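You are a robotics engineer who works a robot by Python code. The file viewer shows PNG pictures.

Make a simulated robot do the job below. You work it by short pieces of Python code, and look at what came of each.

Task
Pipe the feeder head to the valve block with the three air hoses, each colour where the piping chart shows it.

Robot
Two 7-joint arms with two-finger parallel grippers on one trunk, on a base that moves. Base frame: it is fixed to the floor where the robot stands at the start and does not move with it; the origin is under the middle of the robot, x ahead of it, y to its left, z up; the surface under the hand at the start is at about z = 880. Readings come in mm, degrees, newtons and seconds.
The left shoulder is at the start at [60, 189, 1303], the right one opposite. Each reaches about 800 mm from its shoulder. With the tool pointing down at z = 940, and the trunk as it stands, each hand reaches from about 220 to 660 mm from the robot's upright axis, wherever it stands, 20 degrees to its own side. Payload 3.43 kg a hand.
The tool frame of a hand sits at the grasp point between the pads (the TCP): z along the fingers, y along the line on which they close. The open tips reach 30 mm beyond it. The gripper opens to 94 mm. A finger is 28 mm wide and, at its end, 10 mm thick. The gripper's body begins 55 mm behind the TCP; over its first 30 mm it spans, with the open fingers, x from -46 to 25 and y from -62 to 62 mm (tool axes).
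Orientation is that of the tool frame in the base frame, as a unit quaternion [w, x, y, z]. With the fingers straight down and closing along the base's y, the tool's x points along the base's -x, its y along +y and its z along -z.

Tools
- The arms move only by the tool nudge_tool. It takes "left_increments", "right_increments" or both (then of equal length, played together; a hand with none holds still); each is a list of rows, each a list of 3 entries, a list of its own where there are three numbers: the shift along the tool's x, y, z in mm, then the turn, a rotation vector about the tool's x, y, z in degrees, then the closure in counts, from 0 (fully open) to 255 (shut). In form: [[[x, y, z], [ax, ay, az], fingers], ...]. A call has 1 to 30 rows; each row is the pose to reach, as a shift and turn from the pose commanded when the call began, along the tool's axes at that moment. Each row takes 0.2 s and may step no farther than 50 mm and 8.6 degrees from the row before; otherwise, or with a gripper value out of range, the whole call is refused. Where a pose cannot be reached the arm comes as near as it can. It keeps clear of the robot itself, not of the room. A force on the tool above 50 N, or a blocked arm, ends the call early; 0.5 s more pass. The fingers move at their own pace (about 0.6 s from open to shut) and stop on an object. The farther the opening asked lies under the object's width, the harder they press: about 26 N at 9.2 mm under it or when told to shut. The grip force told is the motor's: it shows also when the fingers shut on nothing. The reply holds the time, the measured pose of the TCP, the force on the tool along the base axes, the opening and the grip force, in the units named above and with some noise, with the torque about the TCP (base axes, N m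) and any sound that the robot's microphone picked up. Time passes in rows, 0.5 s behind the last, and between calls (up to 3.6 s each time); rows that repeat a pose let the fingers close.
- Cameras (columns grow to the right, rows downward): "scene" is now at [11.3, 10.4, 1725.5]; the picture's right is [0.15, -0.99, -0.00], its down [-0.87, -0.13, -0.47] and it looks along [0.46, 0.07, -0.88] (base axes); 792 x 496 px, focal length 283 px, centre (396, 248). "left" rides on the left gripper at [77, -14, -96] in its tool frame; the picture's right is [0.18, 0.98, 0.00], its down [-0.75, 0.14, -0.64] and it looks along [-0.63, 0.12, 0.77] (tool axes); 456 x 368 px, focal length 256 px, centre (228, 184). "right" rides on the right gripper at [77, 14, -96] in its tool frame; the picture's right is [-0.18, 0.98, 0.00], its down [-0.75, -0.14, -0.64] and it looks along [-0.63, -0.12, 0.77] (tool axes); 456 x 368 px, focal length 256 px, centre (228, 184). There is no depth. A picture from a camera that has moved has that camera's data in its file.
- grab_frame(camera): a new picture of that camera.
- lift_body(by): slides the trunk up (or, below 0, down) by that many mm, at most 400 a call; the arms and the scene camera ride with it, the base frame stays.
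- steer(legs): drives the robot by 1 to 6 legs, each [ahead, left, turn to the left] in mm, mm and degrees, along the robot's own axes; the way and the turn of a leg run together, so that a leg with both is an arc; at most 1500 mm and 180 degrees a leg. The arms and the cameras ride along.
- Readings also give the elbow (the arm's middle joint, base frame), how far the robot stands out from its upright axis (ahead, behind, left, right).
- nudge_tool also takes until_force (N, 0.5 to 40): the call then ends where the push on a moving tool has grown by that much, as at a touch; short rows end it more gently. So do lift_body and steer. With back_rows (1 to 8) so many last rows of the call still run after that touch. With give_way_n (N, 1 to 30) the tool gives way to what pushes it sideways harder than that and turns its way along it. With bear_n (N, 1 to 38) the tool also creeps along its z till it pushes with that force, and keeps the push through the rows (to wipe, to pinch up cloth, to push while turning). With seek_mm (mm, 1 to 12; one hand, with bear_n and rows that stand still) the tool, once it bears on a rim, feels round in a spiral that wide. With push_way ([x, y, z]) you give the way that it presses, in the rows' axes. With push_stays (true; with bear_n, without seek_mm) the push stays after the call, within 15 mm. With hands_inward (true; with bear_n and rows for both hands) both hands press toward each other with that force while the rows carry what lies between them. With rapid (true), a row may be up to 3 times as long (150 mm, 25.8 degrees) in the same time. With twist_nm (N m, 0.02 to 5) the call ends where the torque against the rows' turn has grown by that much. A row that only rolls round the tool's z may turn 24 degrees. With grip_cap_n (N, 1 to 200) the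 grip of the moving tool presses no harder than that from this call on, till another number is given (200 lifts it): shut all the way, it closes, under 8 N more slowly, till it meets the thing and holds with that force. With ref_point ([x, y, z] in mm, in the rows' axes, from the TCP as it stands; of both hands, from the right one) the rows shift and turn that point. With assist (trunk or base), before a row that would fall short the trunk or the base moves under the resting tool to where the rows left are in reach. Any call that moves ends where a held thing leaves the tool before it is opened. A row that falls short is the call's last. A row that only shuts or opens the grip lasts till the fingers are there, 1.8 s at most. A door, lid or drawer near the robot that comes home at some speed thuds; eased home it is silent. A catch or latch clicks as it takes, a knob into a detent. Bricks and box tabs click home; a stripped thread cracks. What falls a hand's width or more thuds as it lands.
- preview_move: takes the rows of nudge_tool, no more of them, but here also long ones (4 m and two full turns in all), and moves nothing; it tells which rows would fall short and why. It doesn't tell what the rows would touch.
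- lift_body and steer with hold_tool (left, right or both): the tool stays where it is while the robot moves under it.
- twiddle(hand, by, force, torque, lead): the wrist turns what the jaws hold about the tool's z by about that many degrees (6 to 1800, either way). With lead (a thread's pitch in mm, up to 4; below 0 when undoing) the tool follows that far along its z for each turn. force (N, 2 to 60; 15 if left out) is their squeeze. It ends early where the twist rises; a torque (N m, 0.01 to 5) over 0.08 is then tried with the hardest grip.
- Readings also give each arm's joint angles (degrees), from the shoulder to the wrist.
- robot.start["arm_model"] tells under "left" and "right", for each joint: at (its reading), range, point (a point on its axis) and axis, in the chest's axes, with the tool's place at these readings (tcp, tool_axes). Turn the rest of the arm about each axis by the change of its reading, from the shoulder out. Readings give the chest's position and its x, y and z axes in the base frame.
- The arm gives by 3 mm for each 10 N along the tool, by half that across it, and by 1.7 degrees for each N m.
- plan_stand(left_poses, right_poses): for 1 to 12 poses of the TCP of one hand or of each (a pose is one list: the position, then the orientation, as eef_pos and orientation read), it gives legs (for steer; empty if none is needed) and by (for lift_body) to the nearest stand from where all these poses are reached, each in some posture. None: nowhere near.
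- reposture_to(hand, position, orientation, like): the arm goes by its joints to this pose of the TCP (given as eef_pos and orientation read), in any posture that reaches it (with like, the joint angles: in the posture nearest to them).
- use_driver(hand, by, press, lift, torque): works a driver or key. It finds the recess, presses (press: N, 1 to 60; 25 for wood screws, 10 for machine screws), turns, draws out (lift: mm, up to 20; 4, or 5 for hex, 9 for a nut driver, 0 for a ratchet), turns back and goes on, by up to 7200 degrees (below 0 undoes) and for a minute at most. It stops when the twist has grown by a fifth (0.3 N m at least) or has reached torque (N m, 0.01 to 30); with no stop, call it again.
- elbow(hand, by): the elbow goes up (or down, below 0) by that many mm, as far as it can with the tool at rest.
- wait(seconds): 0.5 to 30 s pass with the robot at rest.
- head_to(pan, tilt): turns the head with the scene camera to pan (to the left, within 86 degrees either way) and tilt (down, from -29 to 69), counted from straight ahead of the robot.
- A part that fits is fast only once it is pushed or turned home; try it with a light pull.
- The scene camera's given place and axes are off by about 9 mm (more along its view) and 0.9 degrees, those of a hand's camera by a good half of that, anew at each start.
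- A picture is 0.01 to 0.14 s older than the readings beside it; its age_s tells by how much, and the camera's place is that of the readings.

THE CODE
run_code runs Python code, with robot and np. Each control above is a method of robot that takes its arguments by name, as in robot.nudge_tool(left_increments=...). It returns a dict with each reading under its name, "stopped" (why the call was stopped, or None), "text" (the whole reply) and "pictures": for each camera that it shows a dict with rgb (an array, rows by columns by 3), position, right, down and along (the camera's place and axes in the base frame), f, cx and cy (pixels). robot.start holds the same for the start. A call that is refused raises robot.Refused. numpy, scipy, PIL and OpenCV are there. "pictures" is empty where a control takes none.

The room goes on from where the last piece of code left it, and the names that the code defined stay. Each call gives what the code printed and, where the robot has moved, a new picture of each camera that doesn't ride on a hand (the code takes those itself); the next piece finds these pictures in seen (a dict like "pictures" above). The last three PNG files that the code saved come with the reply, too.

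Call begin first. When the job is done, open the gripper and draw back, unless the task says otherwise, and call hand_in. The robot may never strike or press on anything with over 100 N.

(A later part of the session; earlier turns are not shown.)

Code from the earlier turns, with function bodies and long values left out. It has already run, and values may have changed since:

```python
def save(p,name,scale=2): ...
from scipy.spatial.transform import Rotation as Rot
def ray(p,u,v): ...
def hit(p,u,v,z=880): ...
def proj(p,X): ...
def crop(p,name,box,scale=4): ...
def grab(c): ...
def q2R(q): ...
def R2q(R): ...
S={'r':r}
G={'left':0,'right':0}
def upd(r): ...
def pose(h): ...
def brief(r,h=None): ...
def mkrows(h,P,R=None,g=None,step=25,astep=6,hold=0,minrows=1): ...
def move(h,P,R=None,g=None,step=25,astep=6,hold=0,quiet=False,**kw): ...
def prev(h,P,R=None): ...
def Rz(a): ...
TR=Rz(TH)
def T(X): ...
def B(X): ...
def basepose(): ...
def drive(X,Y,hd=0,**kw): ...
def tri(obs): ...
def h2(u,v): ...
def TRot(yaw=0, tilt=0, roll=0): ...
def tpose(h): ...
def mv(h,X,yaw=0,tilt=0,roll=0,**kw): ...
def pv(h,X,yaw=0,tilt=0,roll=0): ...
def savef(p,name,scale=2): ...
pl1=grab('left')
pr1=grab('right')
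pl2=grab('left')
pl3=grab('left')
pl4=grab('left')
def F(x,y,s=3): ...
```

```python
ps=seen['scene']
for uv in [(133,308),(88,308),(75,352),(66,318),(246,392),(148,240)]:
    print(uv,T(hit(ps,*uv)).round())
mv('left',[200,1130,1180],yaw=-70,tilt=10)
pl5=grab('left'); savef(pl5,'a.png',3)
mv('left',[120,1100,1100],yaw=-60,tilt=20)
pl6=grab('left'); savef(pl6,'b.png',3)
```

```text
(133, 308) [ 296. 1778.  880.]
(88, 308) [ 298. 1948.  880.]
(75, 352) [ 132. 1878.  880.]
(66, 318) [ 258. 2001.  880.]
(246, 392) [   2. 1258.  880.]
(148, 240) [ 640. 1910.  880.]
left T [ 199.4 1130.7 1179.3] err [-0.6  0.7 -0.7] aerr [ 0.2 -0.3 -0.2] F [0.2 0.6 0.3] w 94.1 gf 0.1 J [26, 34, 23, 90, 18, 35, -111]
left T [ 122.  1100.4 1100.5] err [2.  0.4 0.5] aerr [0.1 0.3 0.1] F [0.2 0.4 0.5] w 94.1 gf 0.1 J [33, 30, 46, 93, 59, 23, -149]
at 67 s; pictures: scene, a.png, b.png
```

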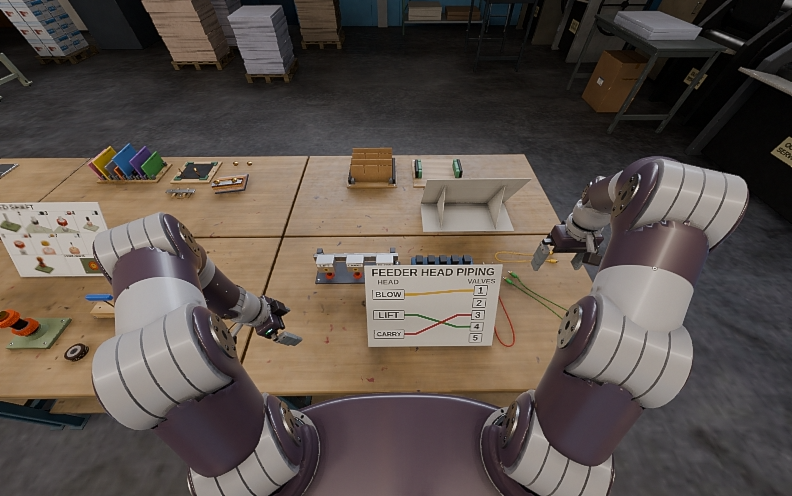

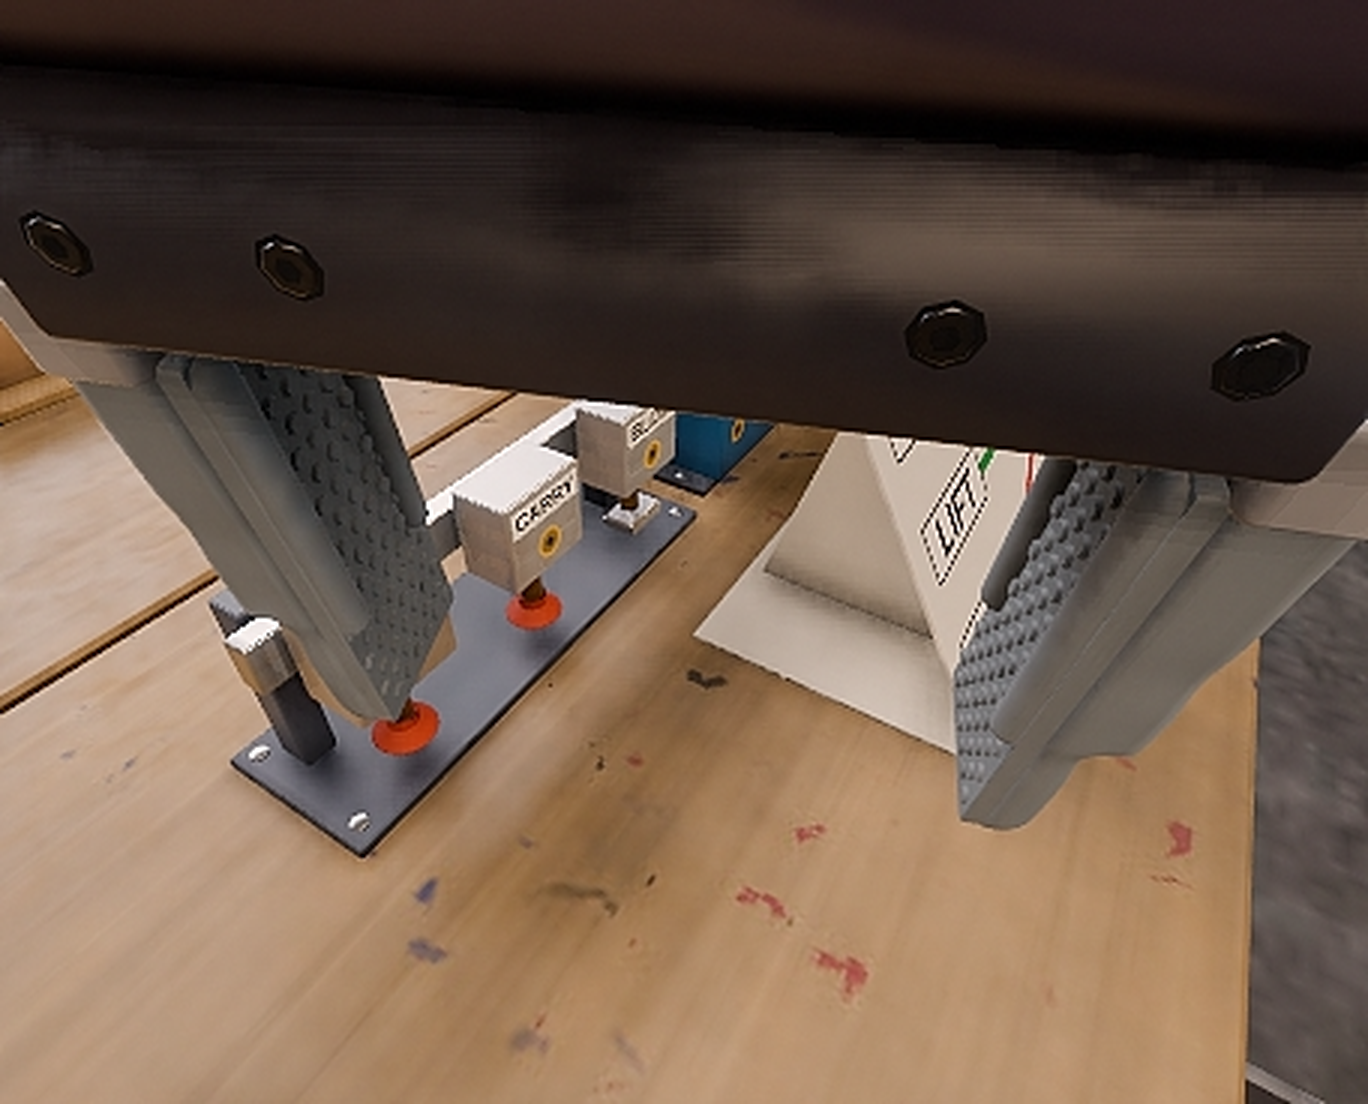

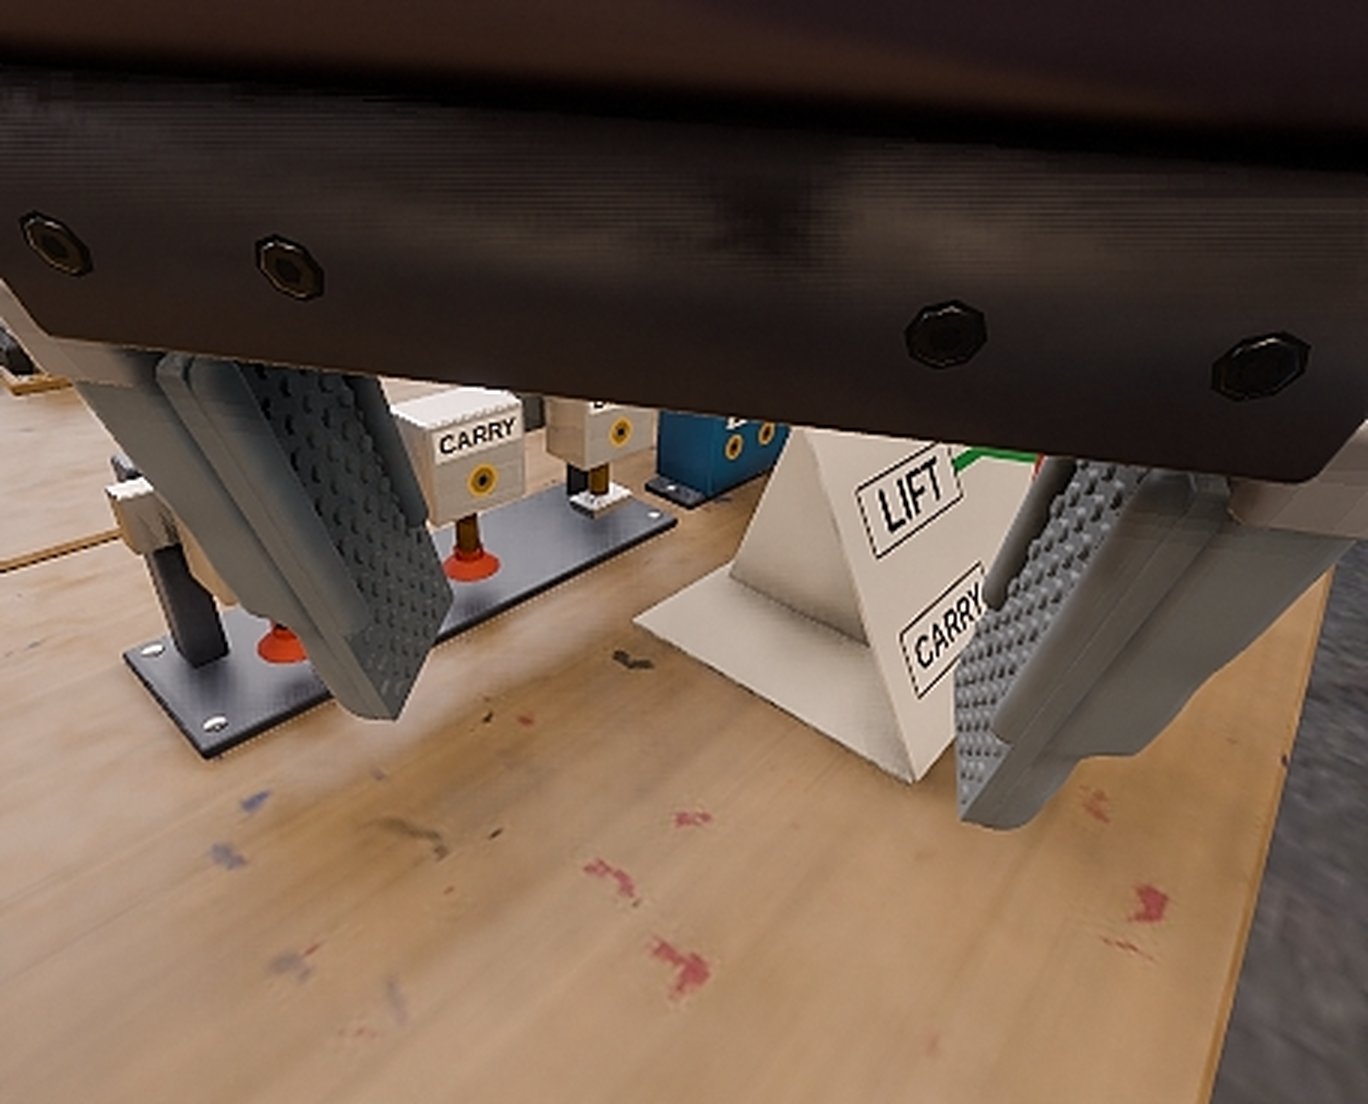

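```python
from scipy.optimize import least_squares
OBS=dict(
 LIFT=[(pl1,F(432,526,2)),(pl2,F(386,800)),(pl3,F(117,692)),(pl4,F(769,593))],
 CARRY=[(pl1,F(573,552,2)),(pl2,F(614,848)),(pl4,F(970,625)),(pl5,F(549,541)),(pl6,F(482,481))],
 BLOW=[(pl1,F(725,581,2)),(pl2,F(863,899)),(pl3,F(546,697)),(pl5,F(652,454)),(pl6,F(620,431))],
 V1=[(pl1,F(876,635,2)),(pl2,F(1137,999)),(pl3,F(797,747)),(pl5,F(738,430)),(pl6,F(733,447))],
 V2=[(pl2,F(1244,1022)),(pl3,F(880,748)),(pl6,F(766,432))],
 sFL=[(pl1,F(387,543,2)),(pl2,F(352,840)),(pl3,F(126,748)),(pl4,F(688,646)),(pl5,F(359,821)),(pl6,F(215,723))],
 sFR=[(pl1,F(743,613,2)),(pl2,F(931,965)),(pl4,F(1197,732)),(pl5,F(675,511)),(pl6,F(655,515))],
 sBL=[(pl4,F(709,553)),(pl5,F(260,753)),(pl6,F(152,651))],
 chRL=[(pl1,F(620,691,2)),(pl4,F(1030,828)),(pl5,F(695,633)),(pl6,F(634,621))],
 chTL=[(pl1,F(800,703,2)),(pl2,F(705,1076)),(pl3,F(156,738))],
 b1=[(pl1,F(366,603,2)),(pl2,F(297,941)),(pl3,F(77,840)),(pl4,F(662,720)),(pl5,F(427,891)),(pl6,F(256,801))],
 b2=[(pl1,F(335,622,2)),(pl2,F(238,973)),(pl3,F(22,877)),(pl4,F(622,744)),(pl5,F(427,950)),(pl6,F(226,855))],
 r1=[(pl4,F(847,828)),(pl5,F(634,760)),(pl6,F(525,719)),(pl1,F(489,692,2))],
 k1=[(pl4,F(740,891)),(pl5,F(650,880)),(pl6,F(495,833))],
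)
def corr(p,c):
    M=np.stack([p['right'],p['down'],p['along']],1)
    U,_,Vt=np.linalg.svd(M); M=U@Vt
    M2=M@Rot.from_rotvec(c[3:6],degrees=True).as_matrix()
    q=dict(p); q['position']=p['position']+M@c[:3]; q['right'],q['down'],q['along']=M2.T
    if len(c)>6: q['f']=p['f']*(1+c[6]/100)
    return q
def bundle(OBS,sig=0.4):
    names=list(OBS); pics=[]
    for n in names:
        for p,_ in OBS[n]:
            if not any(p is q for q in pics): pics.append(p)
    idx=lambda p:[i for i,q in enumerate(pics) if q is p][0]
    ob=[(k,idx(p),np.array(uv)) for k,n in enumerate(names) for p,uv in OBS[n]]
    X0=np.array([tri(OBS[n])[0] for n in names])
    def res(x):
        c=x[:6]; X=x[6:6+X0.size].reshape(-1,3); e=x[6+X0.size:].reshape(-1,6)
        cs=[corr(p,c+e[i]) for i,p in enumerate(pics)]
        out=[(proj(cs[i],X[k])-uv)/sig for k,i,uv in ob]
        return np.concatenate(out+[c[:3]/4,c[3:]/0.5,(e[:,:3]/0.7).ravel(),(e[:,3:]/0.12).ravel()])
    x0=np.concatenate([np.zeros(6),X0.ravel(),np.zeros(6*len(pics))])
    s=least_squares(res,x0,loss='soft_l1')
    cov=np.linalg.inv(s.jac.T@s.jac); sd=np.sqrt(np.diag(cov))
    print('cal',s.x[:6].round(2),'sd',sd[:6].round(2),'rms px',(np.sqrt(np.mean(s.fun[:2*len(ob)]**2))*sig).round(2))
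    X=s.x[6:6+X0.size].reshape(-1,3)
    for k,n in enumerate(names): print(n,T(X[k]).round(1),sd[6+3*k:9+3*k].round(1))
    return s.x[:6],{n:T(X[k]) for k,n in enumerate(names)}
CL,PT=bundle(OBS)
def hitT(p,uv,ax,val):
    d=TR.T@ray(p,*uv); o=T(p['position']); return o+d*(val-o[ax])/d[ax]
q=corr(pl6,CL)
print('BL',hitT(q,F(915,781),2,PT['chRL'][2]),hitT(q,F(915,781),1,PT['chRL'][1]),hitT(q,F(806,432),1,PT['chRL'][1]))
```

```text
cal [-0.4   8.35  8.15  0.12  0.04  0.15] sd [1.74 4.49 4.12 0.2  0.2  0.21] rms px 0.16
LIFT [ 396.7 1049.2  976.9] [1.5 1.5 5.6]
CARRY [395.2 939.7 977.4] [1.7 1.5 5.5]
BLOW [393.5 830.4 978.6] [1.9 1.8 5.5]
V1 [392.  700.5 930.5] [2.5 2.1 5.6]
V2 [391.1 656.1 931.5] [2.8 2.3 5.9]
sFL [ 406.4 1097.   893.7] [1.5 1.5 5.7]
sFR [402.1 781.8 894.7] [2.4 1.9 5.6]
sBL [ 486.6 1096.2  893.4] [1.9 2.6 6. ]
chRL [326.5 884.3 887.4] [2.1 1.6 5.7]
chTL [ 286.3  886.2 1149.5] [1.6 1.8 5.5]
b1 [ 354.2 1103.6  885.3] [1.5 1.4 5.7]
b2 [ 334.5 1124.6  885. ] [1.4 1.4 5.7]
r1 [307.5 986.8 886.2] [1.7 1.4 5.6]
k1 [ 262.7 1041.6  884.6] [1.6 1.4 5.6]
BL [136.7178776  883.83150252 887.42576127] [136.59591793 884.31947212 887.90358723] [ 226.74829796  884.31947212 1044.07402584]
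at 67 s; pictures: none, as the robot has not moved
```

```python
upd(robot.wait(seconds=0.5))
pt=grab('left'); p,R=pose('left')
for c in (np.zeros(6),CL):
    q=corr(pt,c)
    print(R.T@(q['position']-p))
    for X in [(14,47,30),(-14,47,30),(14,-47,30),(-14,-47,30),(14,57,30),(14,-57,30)]:
        uv=proj(q,p+R@np.array(X)); print(X,((np.array([456,368])-uv)*3).round())
AM=robot.start['arm_model']
def fk(h,J,full=False):
    m=AM[h]; Rm=np.eye(3); t=np.zeros(3); pts=[]
    for i in range(7):
        a=np.array(m['axis'][i]); a=a/np.linalg.norm(a); o=np.array(m['point'][i])
        pts.append(Rm@o+t)
        Ri=Rot.from_rotvec(a*(J[i]-m['at'][i]),degrees=True).as_matrix()
        t=t+Rm@(o-Ri@o); Rm=Rm@Ri
    P=Rm@np.array(m['tcp'])+t; Rt=Rm@np.array(m['tool_axes']).T
    return (P,Rt,pts) if full else (P,Rt)
def chest(bx=None,by=None,bh=None,cz=None):
    x,y,hd=basepose(); 
    return np.array([x if bx is None else bx,y if by is None else by,S['r']['chest position'][2] if cz is None else cz]),Rz(hd if bh is None else bh)
def ik(h,X,Rt,ch=None,n=12,J0=None):
    # X,Rt in table frame
    c,Rc=ch or chest(); Xc=Rc.T@(np.array(X,float)-c); Rg=Rc.T@Rt
    lo,hi=np.array(AM[h]['range']).T; sols=[]; rng=np.random.default_rng(0)
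    for k in range(n):
        j0=np.clip(np.array(J0 if J0 is not None else S['r'][h+'_joint angles']),lo+1,hi-1) if k==0 else lo+(hi-lo)*rng.uniform(.1,.9,7)
        def res(J):
            P,R=fk(h,J); return np.concatenate([P-Xc,Rot.from_matrix(R@Rg.T).as_rotvec(degrees=True)*3,0.3*((J-(lo+hi)/2)/((hi-lo)/2))**3])
        s=least_squares(res,j0,bounds=(lo,hi),max_nfev=60)
        if np.linalg.norm(s.fun[:6])<1 and not any(np.abs(s.x-q).max()<15 for q in sols): sols.append(s.x)
    return sols
P,Rt=fk('left',S['r']['left_joint angles']); c,Rc=chest(); print(c+Rc@P,tpose('left')[0])
```

```text
[ 76.10900246 -14.80300712 -96.73303843]
(14, 47, 30) [421. 691.]
(-14, 47, 30) [474. 575.]
(14, -47, 30) [935. 780.]
(-14, -47, 30) [932. 645.]
(14, 57, 30) [371. 682.]
(14, -57, 30) [995. 790.]
[ 64.60138532 -13.04954702 -95.85803959]
(14, 47, 30) [404. 746.]
(-14, 47, 30) [462. 617.]
(14, -47, 30) [950. 844.]
(-14, -47, 30) [944. 693.]
(14, 57, 30) [351. 736.]
(14, -57, 30) [1014.  855.]
[ 119.88332379 1101.80514414 1102.41517062] [ 122.52354436 1100.24056964 1100.6       ]
at 68 s; pictures: scene
```

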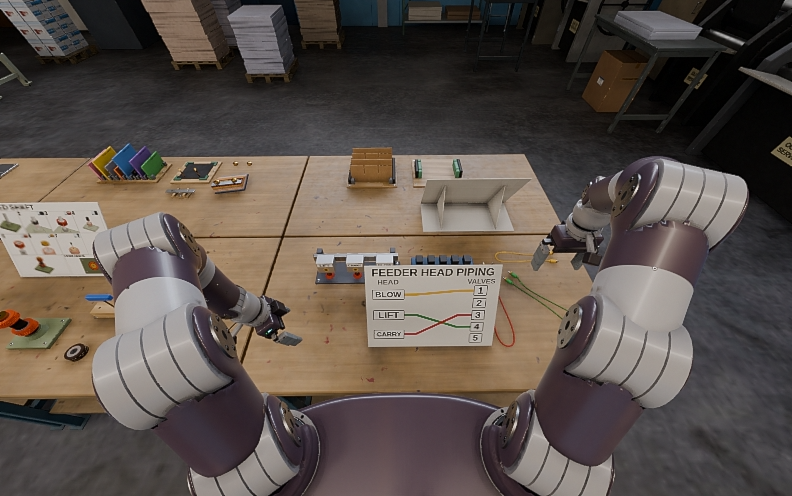

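```python
sv=np.array([0.5,0,0.866]); nv=np.array([-0.866,0,0.5])
def chartR(lean,sgn):
    # lean>0: fingers point toward -Y
    z=-sv*np.cos(np.radians(lean))+np.array([0,-1,0])*np.sin(np.radians(lean))
    y=sgn*nv; x=np.cross(y,z); return np.stack([x,y,z],1)
top=np.array([286.3,674.5,1149.5])-1.5*nv
Xg=top-8*sv
for by in (795,674,520):
  for h in ('left','right'):
    for lean in ((0,25,45) if h=='left' else (0,-25,-45)):
        for sgn in (1,):
            so=ik(h,Xg,chartR(lean,sgn),chest(bx=-235,by=by,cz=1415),n=6)
            print(by,h,lean,sgn,[s.round().astype(int).tolist() for s in so])
```

```text
795 left 0 1 []
795 left 25 1 []
795 left 45 1 [[-17, 84, 5, 38, -126, -75, -85]]
795 right 0 1 []
795 right -25 1 [[1, 77, 6, 43, -156, -85, 86]]
795 right -45 1 [[8, 79, 7, 47, -139, -85, 77]]
674 left 0 1 []
674 left 25 1 [[-10, 79, 5, 40, -150, -82, -84]]
674 left 45 1 [[-4, 75, 12, 47, -131, -78, -98]]
674 right 0 1 []
674 right -25 1 [[-11, 81, 3, 38, -150, -83, 97]]
674 right -45 1 [[-5, 77, 9, 48, -131, -78, 83]]
520 left 0 1 []
520 left 25 1 [[6, 77, 6, 44, -158, -86, -97]]
520 left 45 1 [[12, 79, 7, 45, -142, -88, -105]]
520 right 0 1 []
520 right -25 1 []
520 right -45 1 [[-21, 94, -3, 28, -126, -77, 102]]
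at 68 s; pictures: none, as the robot has not moved
```

```python
mv('left',[100,1100,1270],yaw=-20,tilt=0)
drive(-215,640)
Rg=chartR(25,1)
Xg=top-5*sv
for X in [Xg,Xg-55*Rg[:,2],np.array([220,760,1260]),np.array([150,850,1280]),np.array([100,850,1280])]:
    so=ik('left',X,Rg,n=3,J0=[-10,79,5,40,-150,-82,-84]); print(X.round(),[s.round().astype(int).tolist() for s in so])
print(S['r']['chest position'],S['r']['trunk travel left (down, up)'])
```

```text
left T [  99.1 1100.3 1269.5] err [-0.9  0.3 -0.5] aerr [-0.2 -0.5  0.1] F [ 0.3 -0.1  0.3] w 94.1 gf 0.0 J [23, 17, 7, 125, 1, 30, -43]
base [-2.136e+02  6.405e+02 -3.000e-01] None [512.0, 254.0, 372.0, 473.0]
[ 285.  674. 1144.] [[-7, 70, 10, 52, -151, -77, -90]]
[ 310.  698. 1188.] [[-4, 70, 7, 45, -153, -86, -88]]
[ 220  760 1260] [[2, 42, 12, 82, -155, -76, -98]]
[ 150  850 1280] [[15, 32, 12, 99, -162, -73, -109]]
[ 100  850 1280] [[18, 25, 14, 110, -163, -67, -112]]
[1105.6, 368.7, 1408.9] [-981.0, 9.0]
at 72 s; pictures: scene
```

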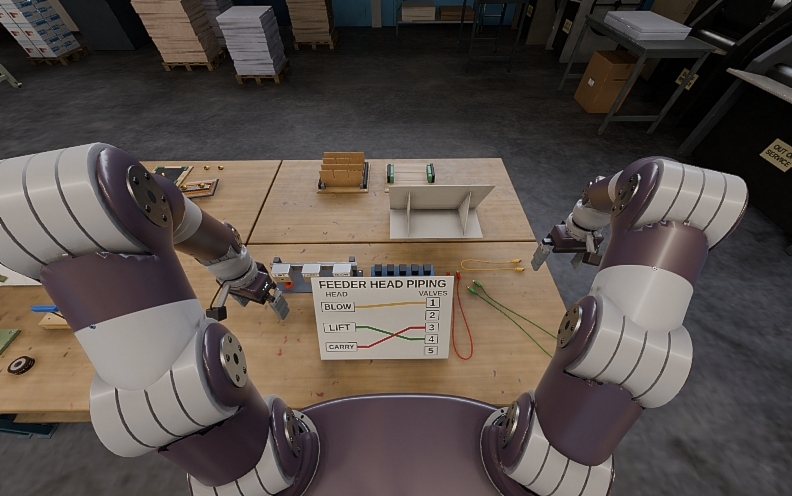

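```python
pOrig=seen['scene']
def rep(h,X,Rt,like):
    r=upd(robot.reposture_to(hand=h,position=B(X).tolist(),orientation=R2q(TR@Rt),like=[float(v) for v in like])); show(h,r,X,Rt); return r
def show(h,r,X=None,Rt=None):
    p,R=tpose(h)
    s=''
    if X is not None:
        s='err %s aerr %s'%((p-np.array(X)).round(1),Rot.from_matrix(R@Rt.T).as_rotvec(degrees=True).round(1))
    Fk=h+'_mean force' if h+'_mean force' in r else h+'_force'
    print(h,'T',p.round(1),s,'F',(TR.T@np.array(r[Fk])).round(1),'M',(TR.T@np.array(r[h+'_torque'])).round(2),'w',r[h+'_gripper_width'],'gf',r[h+'_gripper_force'],'J',np.round(r[h+'_joint angles']).astype(int).tolist())
    if r['stopped']: print('STOPPED',r['stopped'])
    ex=[l for l in r['text'].split('\n') if not any(l.startswith(k) for k in ['time','left_','right_','trunk travel','robot x','stands','chest','head pan','left joints allow','right joints allow'])]
    if ex: print('  >>',ex)
def mvR(h,X,Rt,**kw):
    kw.setdefault('quiet',True)
    r=move(h,B(X),TR@Rt,**kw); show(h,r,X,Rt); return r
rep('left',[220,760,1285],Rg,[2,42,12,82,-155,-76,-98])
mvR('left',Xg-70*Rg[:,2],Rg)
pl7=grab('left'); savef(pl7,'a.png',3)
```

```text
left T [ 221.5  760.  1286.6] err [1.5 0.  1.6] aerr [-0.2  0.3 -0.2] F [0.7 0.2 0.5] M [ 0.01 -0.02 -0.04] w 94.1 gf 0.0 J [3, 45, -1, 90, -155, -78, -98]
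left T [ 317.8  703.2 1198.1] err [ 0.9 -0.9 -1.3] aerr [-0.  -0.   0.1] F [-0.8 -0.2 -0.1] M [0.02 0.01 0.02] w 94.1 gf 0.1 J [-3, 75, -7, 54, -153, -87, -88]
at 77 s; pictures: scene, a.png
```

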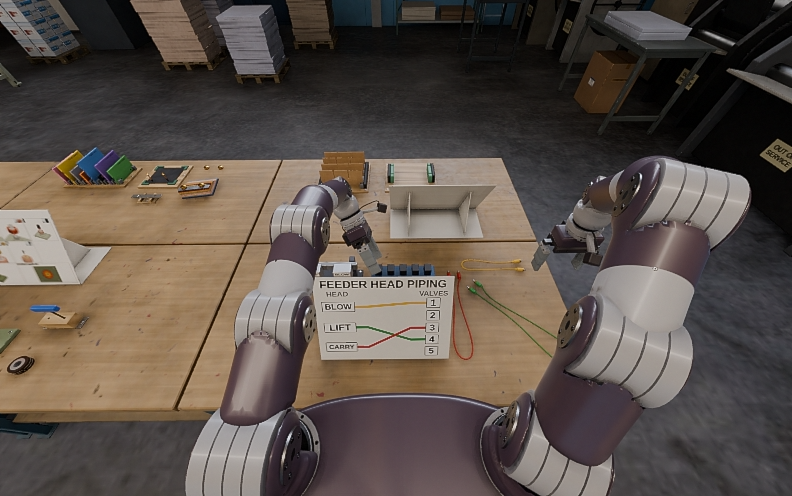

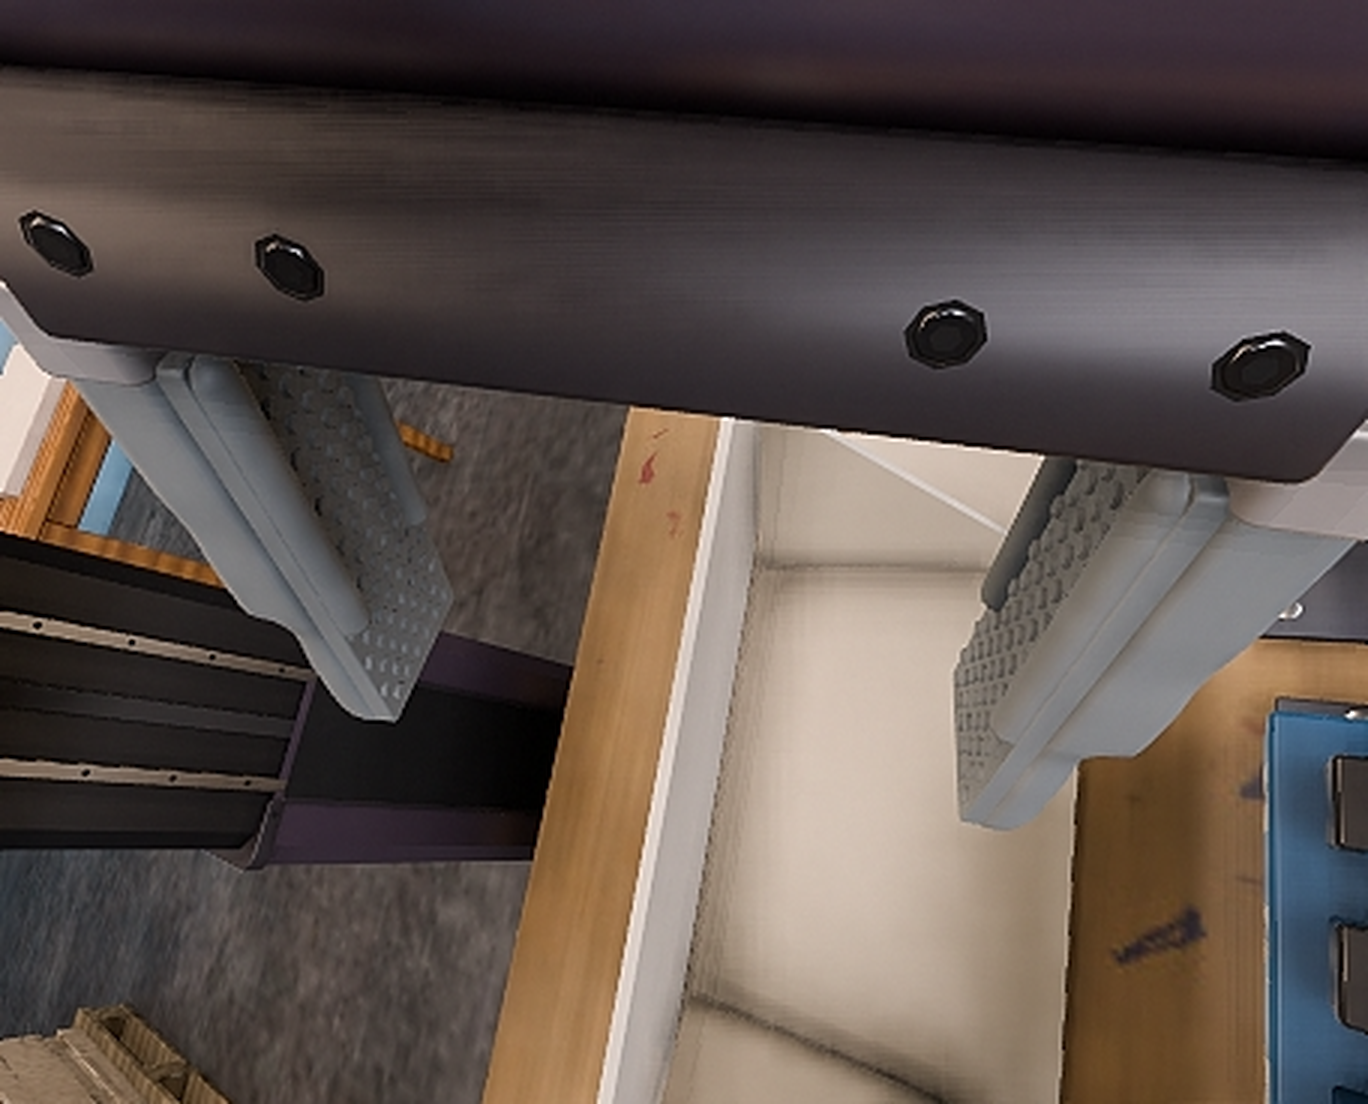

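```python
def hitP(p,uv,n,X0):
    d=TR.T@ray(p,*uv); o=T(p['position']); return o+d*((np.array(X0)-o)@n)/(d@n)
for c in (np.zeros(6),CL):
    q=corr(pl7,c)
    for uv in [(727,422),(672,740),(606,1100)]:
        X=hitP(q,F(*uv),sv,top); print(X.round(1),'n off',((X-top)@nv).round(1))
    for uv in [(757,560),(680,1060)]:
        X=hitT(q,F(*uv),2,888); print(' foot',X.round(1),'n off',((X-top)@nv).round(1))
    for uv in [(1078,780),(1060,1100)]:
        X=hitT(q,F(*uv),2,888); print(' rear',X.round(1))
mvR('left',Xg-20*Rg[:,2],Rg,until_force=4)
pl8=grab('left'); savef(pl8,'a.png',3)
```

```text
[ 284.9  755.6 1150.3] n off 3.2
[ 284.8  676.3 1150.4] n off 3.2
[ 284.1  603.7 1150.8] n off 4.0
 foot [139.6 799.5 888. ] n off -2.2
 foot [139.6 512.6 888. ] n off -2.2
 rear [329.1 693.  888. ]
 rear [327.4 561.3 888. ]
[ 283.8  762.6 1150.9] n off 4.4
[ 283.6  685.9 1151. ] n off 4.6
[ 282.8  615.5 1151.5] n off 5.5
 foot [137.5 807.1 888. ] n off -0.4
 foot [136.8 522.8 888. ] n off 0.2
 rear [324.9 701.6 888. ]
 rear [323.2 571.1 888. ]
left T [ 294.6  682.7 1157.9] err [ 0.4 -0.2 -2.2] aerr [ 0.1 -0.   0.1] F [ 0.5 -0.3  0.1] M [-0.01  0.02 -0.01] w 94.1 gf 0.2 J [-6, 73, -3, 61, -151, -77, -90]
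at 79 s; pictures: scene, a.png
```

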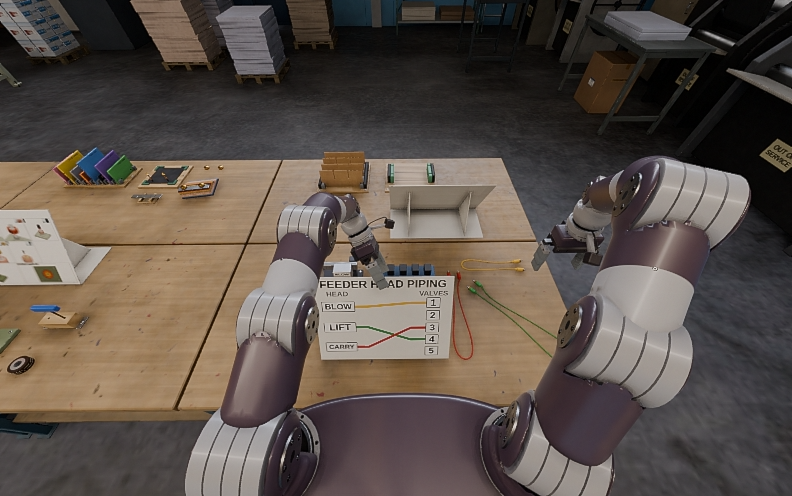

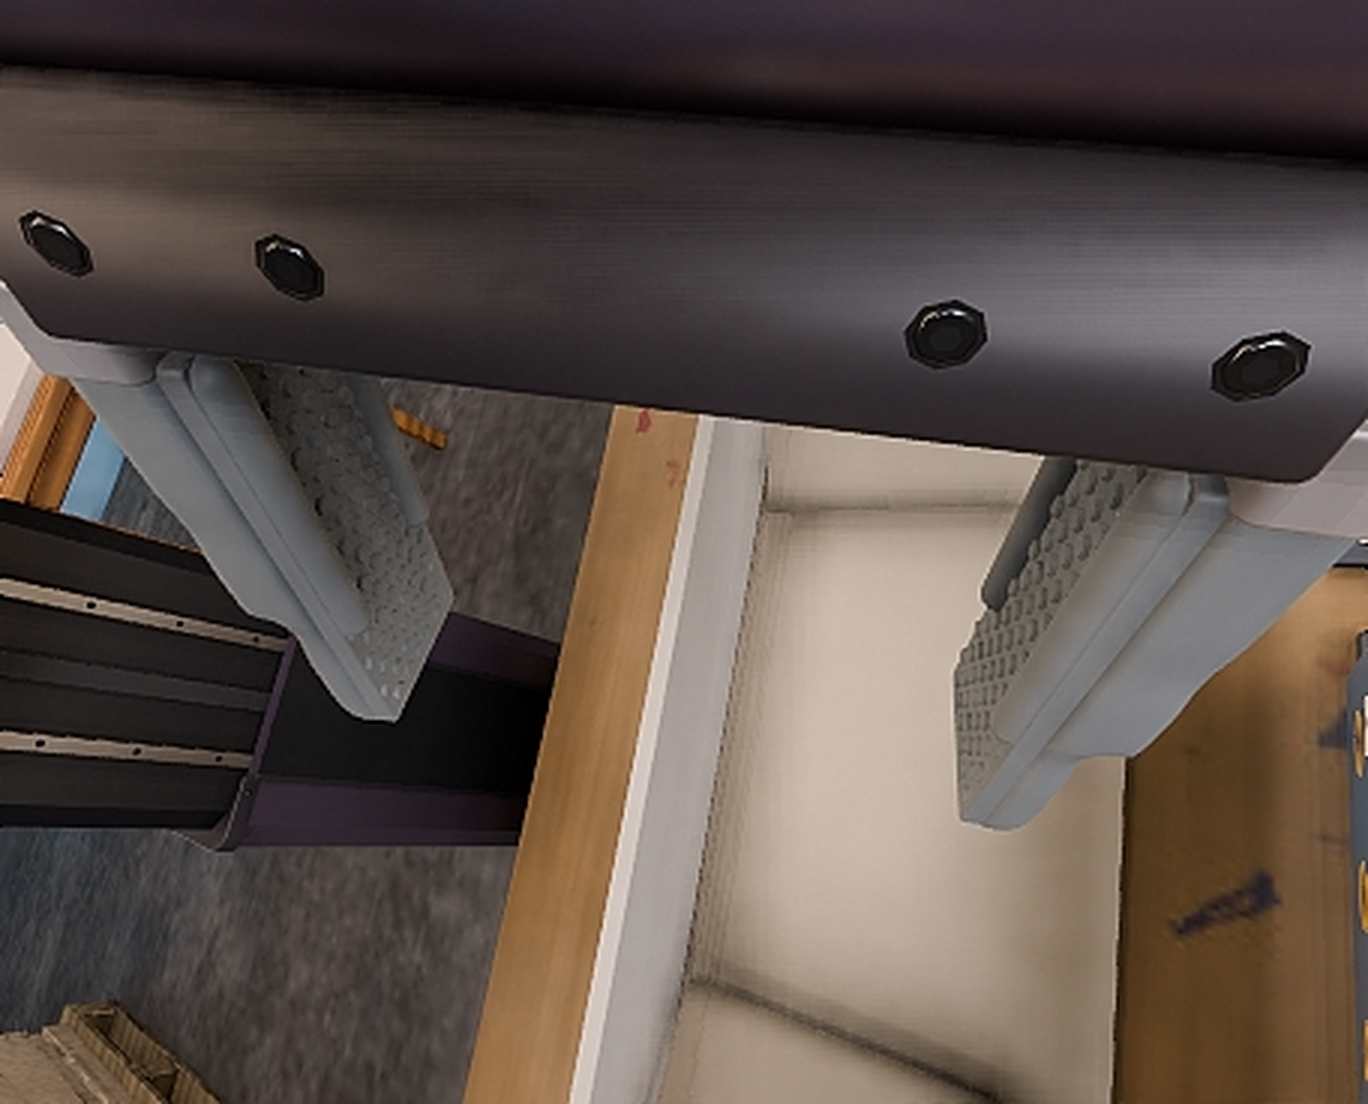

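```python
Xg2=top+4.2*nv-9*sv
mvR('left',Xg2,Rg,until_force=4,hold=0)
def grip(h,g,n=3,**kw):
    G[h]=g
    r=upd(robot.nudge_tool(**{h+'_increments':[[[0,0,0],[0,0,0],int(g)]]*n},**kw)); show(h,r); return r
grip('left',200)
pl8=grab('left'); savef(pl8,'a.png',3)
```

```text
left T [ 279.5  675.3 1145.2] err [0.1 0.8 2.1] aerr [-0.  -0.   0.2] F [ 0.5 -0.7  0.2] M [0.01 0.   0.  ] w 94.1 gf 0.1 J [-7, 71, 0, 65, -150, -73, -92]
left T [ 279.5  675.2 1145.4]  F [-0.2 -0.1  0.1] M [-0.   -0.02 -0.01] w 19.9 gf 0.1 J [-7, 71, 0, 65, -150, -73, -92]
at 82 s; pictures: scene, a.png
```

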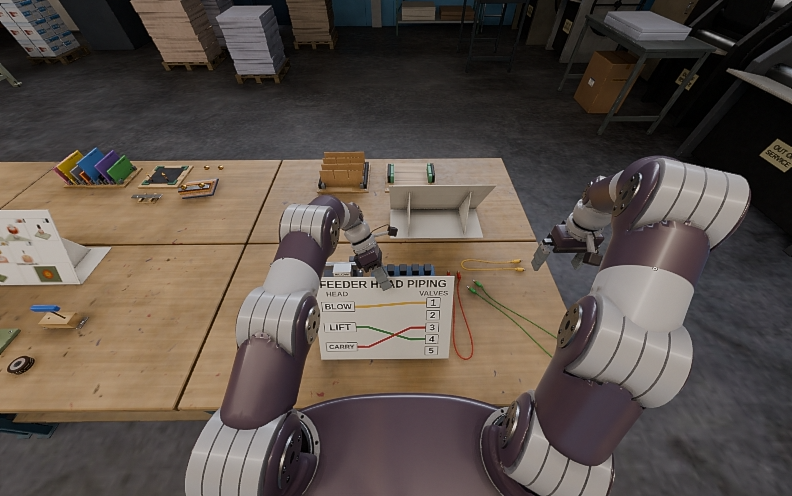

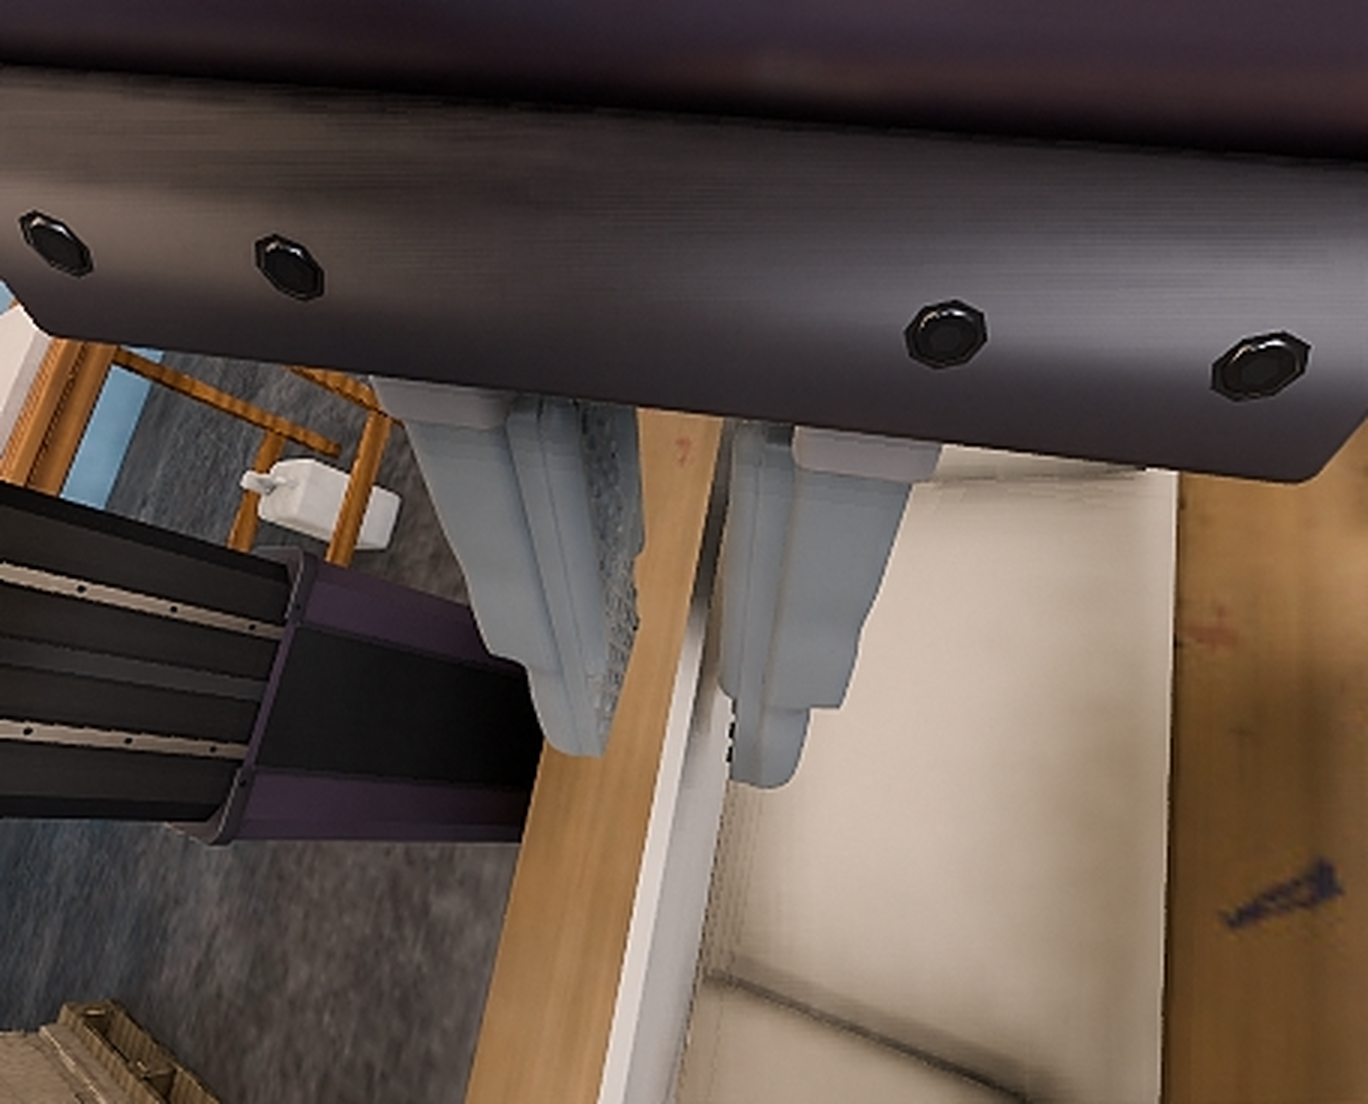

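```python
p,_=tpose('left'); mvR('left',p-2*nv,Rg)
grip('left',235)
grip('left',255,n=4)
chartGrip=tpose('left'); print(chartGrip)
p,R=chartGrip
r=mvR('left',p+np.array([0,0,12]),R,step=3,until_force=10,hold=3)
pl8=grab('left'); savef(pl8,'a.png',2)
```

```text
left T [ 279.7  676.7 1143.1] err [-1.6  1.5 -1.3] aerr [ 0.3  0.1 -0.4] F [0.8 0.1 0.2] M [-0.02 -0.04 -0.01] w 19.9 gf 0.1 J [-7, 72, 0, 64, -150, -74, -92]
left T [ 279.9  676.7 1143. ]  F [ 0.7 -0.1 -0.3] M [0.   0.02 0.  ] w 8.0 gf 0.4 J [-7, 72, 0, 64, -150, -73, -92]
left T [ 279.6  676.9 1142.9]  F [ 0.6  0.2 -0. ] M [-0.1  -0.02 -0.05] w 7.0 gf 25.8 J [-7, 72, 0, 64, -150, -74, -93]
(array([ 279.59696238,  676.85073586, 1142.9       ]), array([[ 0.20356131, -0.86638946, -0.45599571],
       [-0.90747137,  0.00786084, -0.42004038],
       [ 0.36750307,  0.49930703, -0.78462347]]))
left T [ 278.1  677.  1156.8] err [-1.5  0.1  1.9] aerr [ 0.2 -0.3  0.1] F [ 0.1  0.1 -3. ] M [ 0.02 -0.16  0.  ] w 7.4 gf 25.8 J [-7, 70, 0, 65, -150, -74, -92]
at 87 s; pictures: scene, a.png
```

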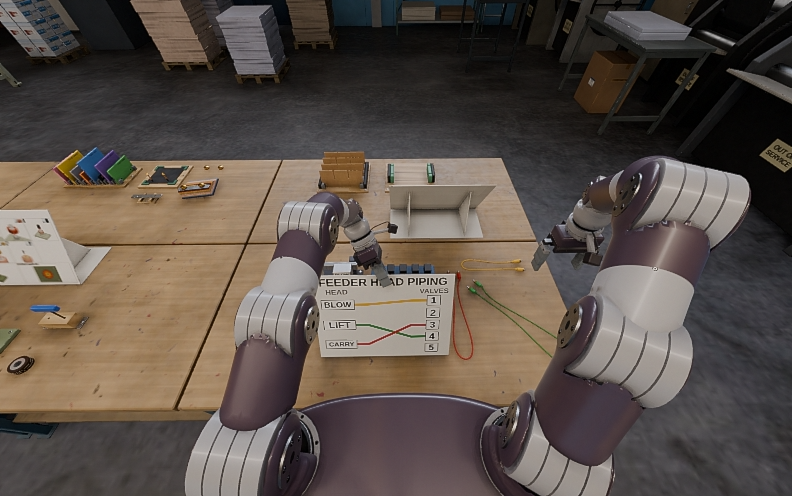

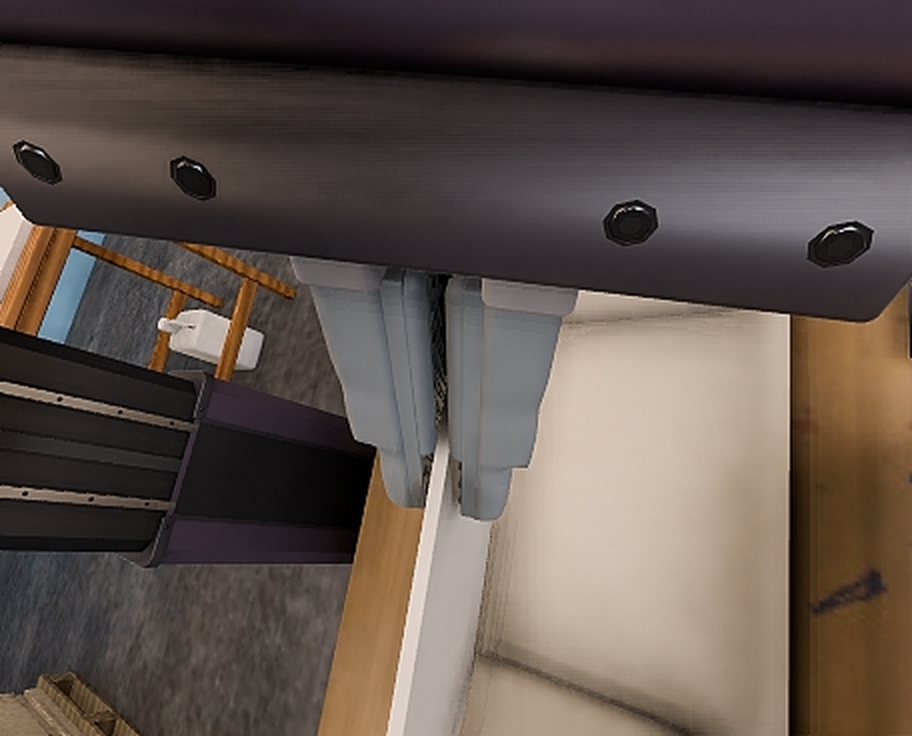

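```python
p,R=tpose('left')
mvR('left',p+np.array([0,0,25]),R,step=6)
drive(-275,640)
show('left',S['r'])
drive(-275,1390)
show('left',S['r'])
```

```text
left T [ 279.4  676.8 1181.2] err [ 1.3 -0.2 -0.6] aerr [0. 0. 0.] F [-1.5  0.6 -3.4] M [-0.01 -0.16  0.  ] w 7.4 gf 26.1 J [-7, 67, -1, 67, -151, -75, -91]
base [-2.74e+02  6.42e+02 -6.00e-01] stopped in leg 1: the held thing left the tool; the commanded pose is now the measured one [642.0, 253.0, 260.0, 472.0]
left T [ 218.2  677.4 1182.1]  F [ 0.4 -0.2  0. ] M [ 0.   -0.01  0.  ] w 0.3 gf 20.2 J [-7, 67, -1, 67, -151, -76, -91]
STOPPED stopped in leg 1: the held thing left the tool; the commanded pose is now the measured one
  >> ['stopped in leg 1: the held thing left the tool; the commanded pose is now the measured one']
base [-2.7240e+02  1.3984e+03 -1.0000e+00] None [642.0, 252.0, 263.0, 469.0]
left T [ 219.3 1433.1 1181.5]  F [ 0.2  0.4 -0.4] M [-0.    0.01  0.01] w 0.3 gf 20.9 J [-7, 67, -1, 67, -151, -76, -91]
at 95 s; pictures: scene
```

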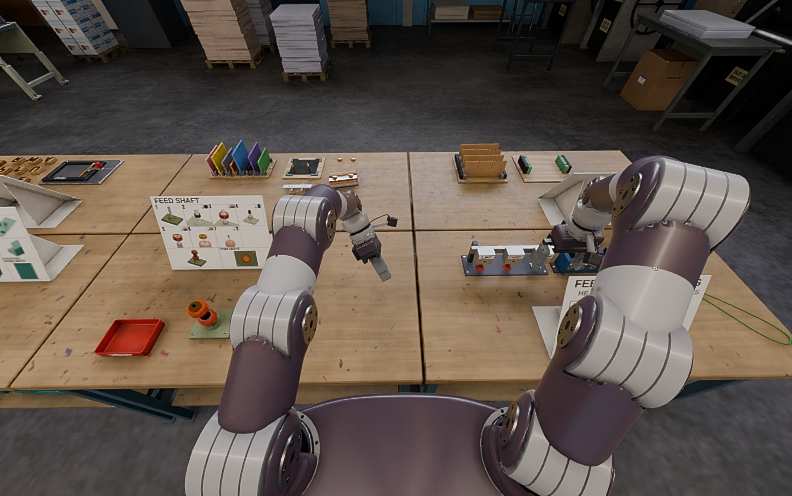

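```python
grip('left',0)
p,R=tpose('left'); mvR('left',[230,p[1]+60,1270],Rg)
r=drive(-275,640)
ps=grab('scene'); save(ps,'a.png')
pl9=grab('left'); savef(pl9,'b.png',2)
```

```text
left T [ 219.8 1429.7 1182. ]  F [-0.  -0.1 -0.2] M [0.02 0.01 0.01] w 93.9 gf 0.1 J [-7, 67, -1, 67, -151, -76, -91]
left T [ 228.5 1491.5 1269.6] err [-1.5  1.8 -0.4] aerr [-0.2 -0.2  0.2] F [ 1.4  0.2 -0.7] M [0.01 0.02 0.02] w 93.9 gf 0.0 J [0, 59, -4, 68, -154, -87, -91]
base [-283.3  628.3   -0.7] None [650.0, 254.0, 253.0, 472.0]
at 102 s; pictures: scene, a.png, b.png
```

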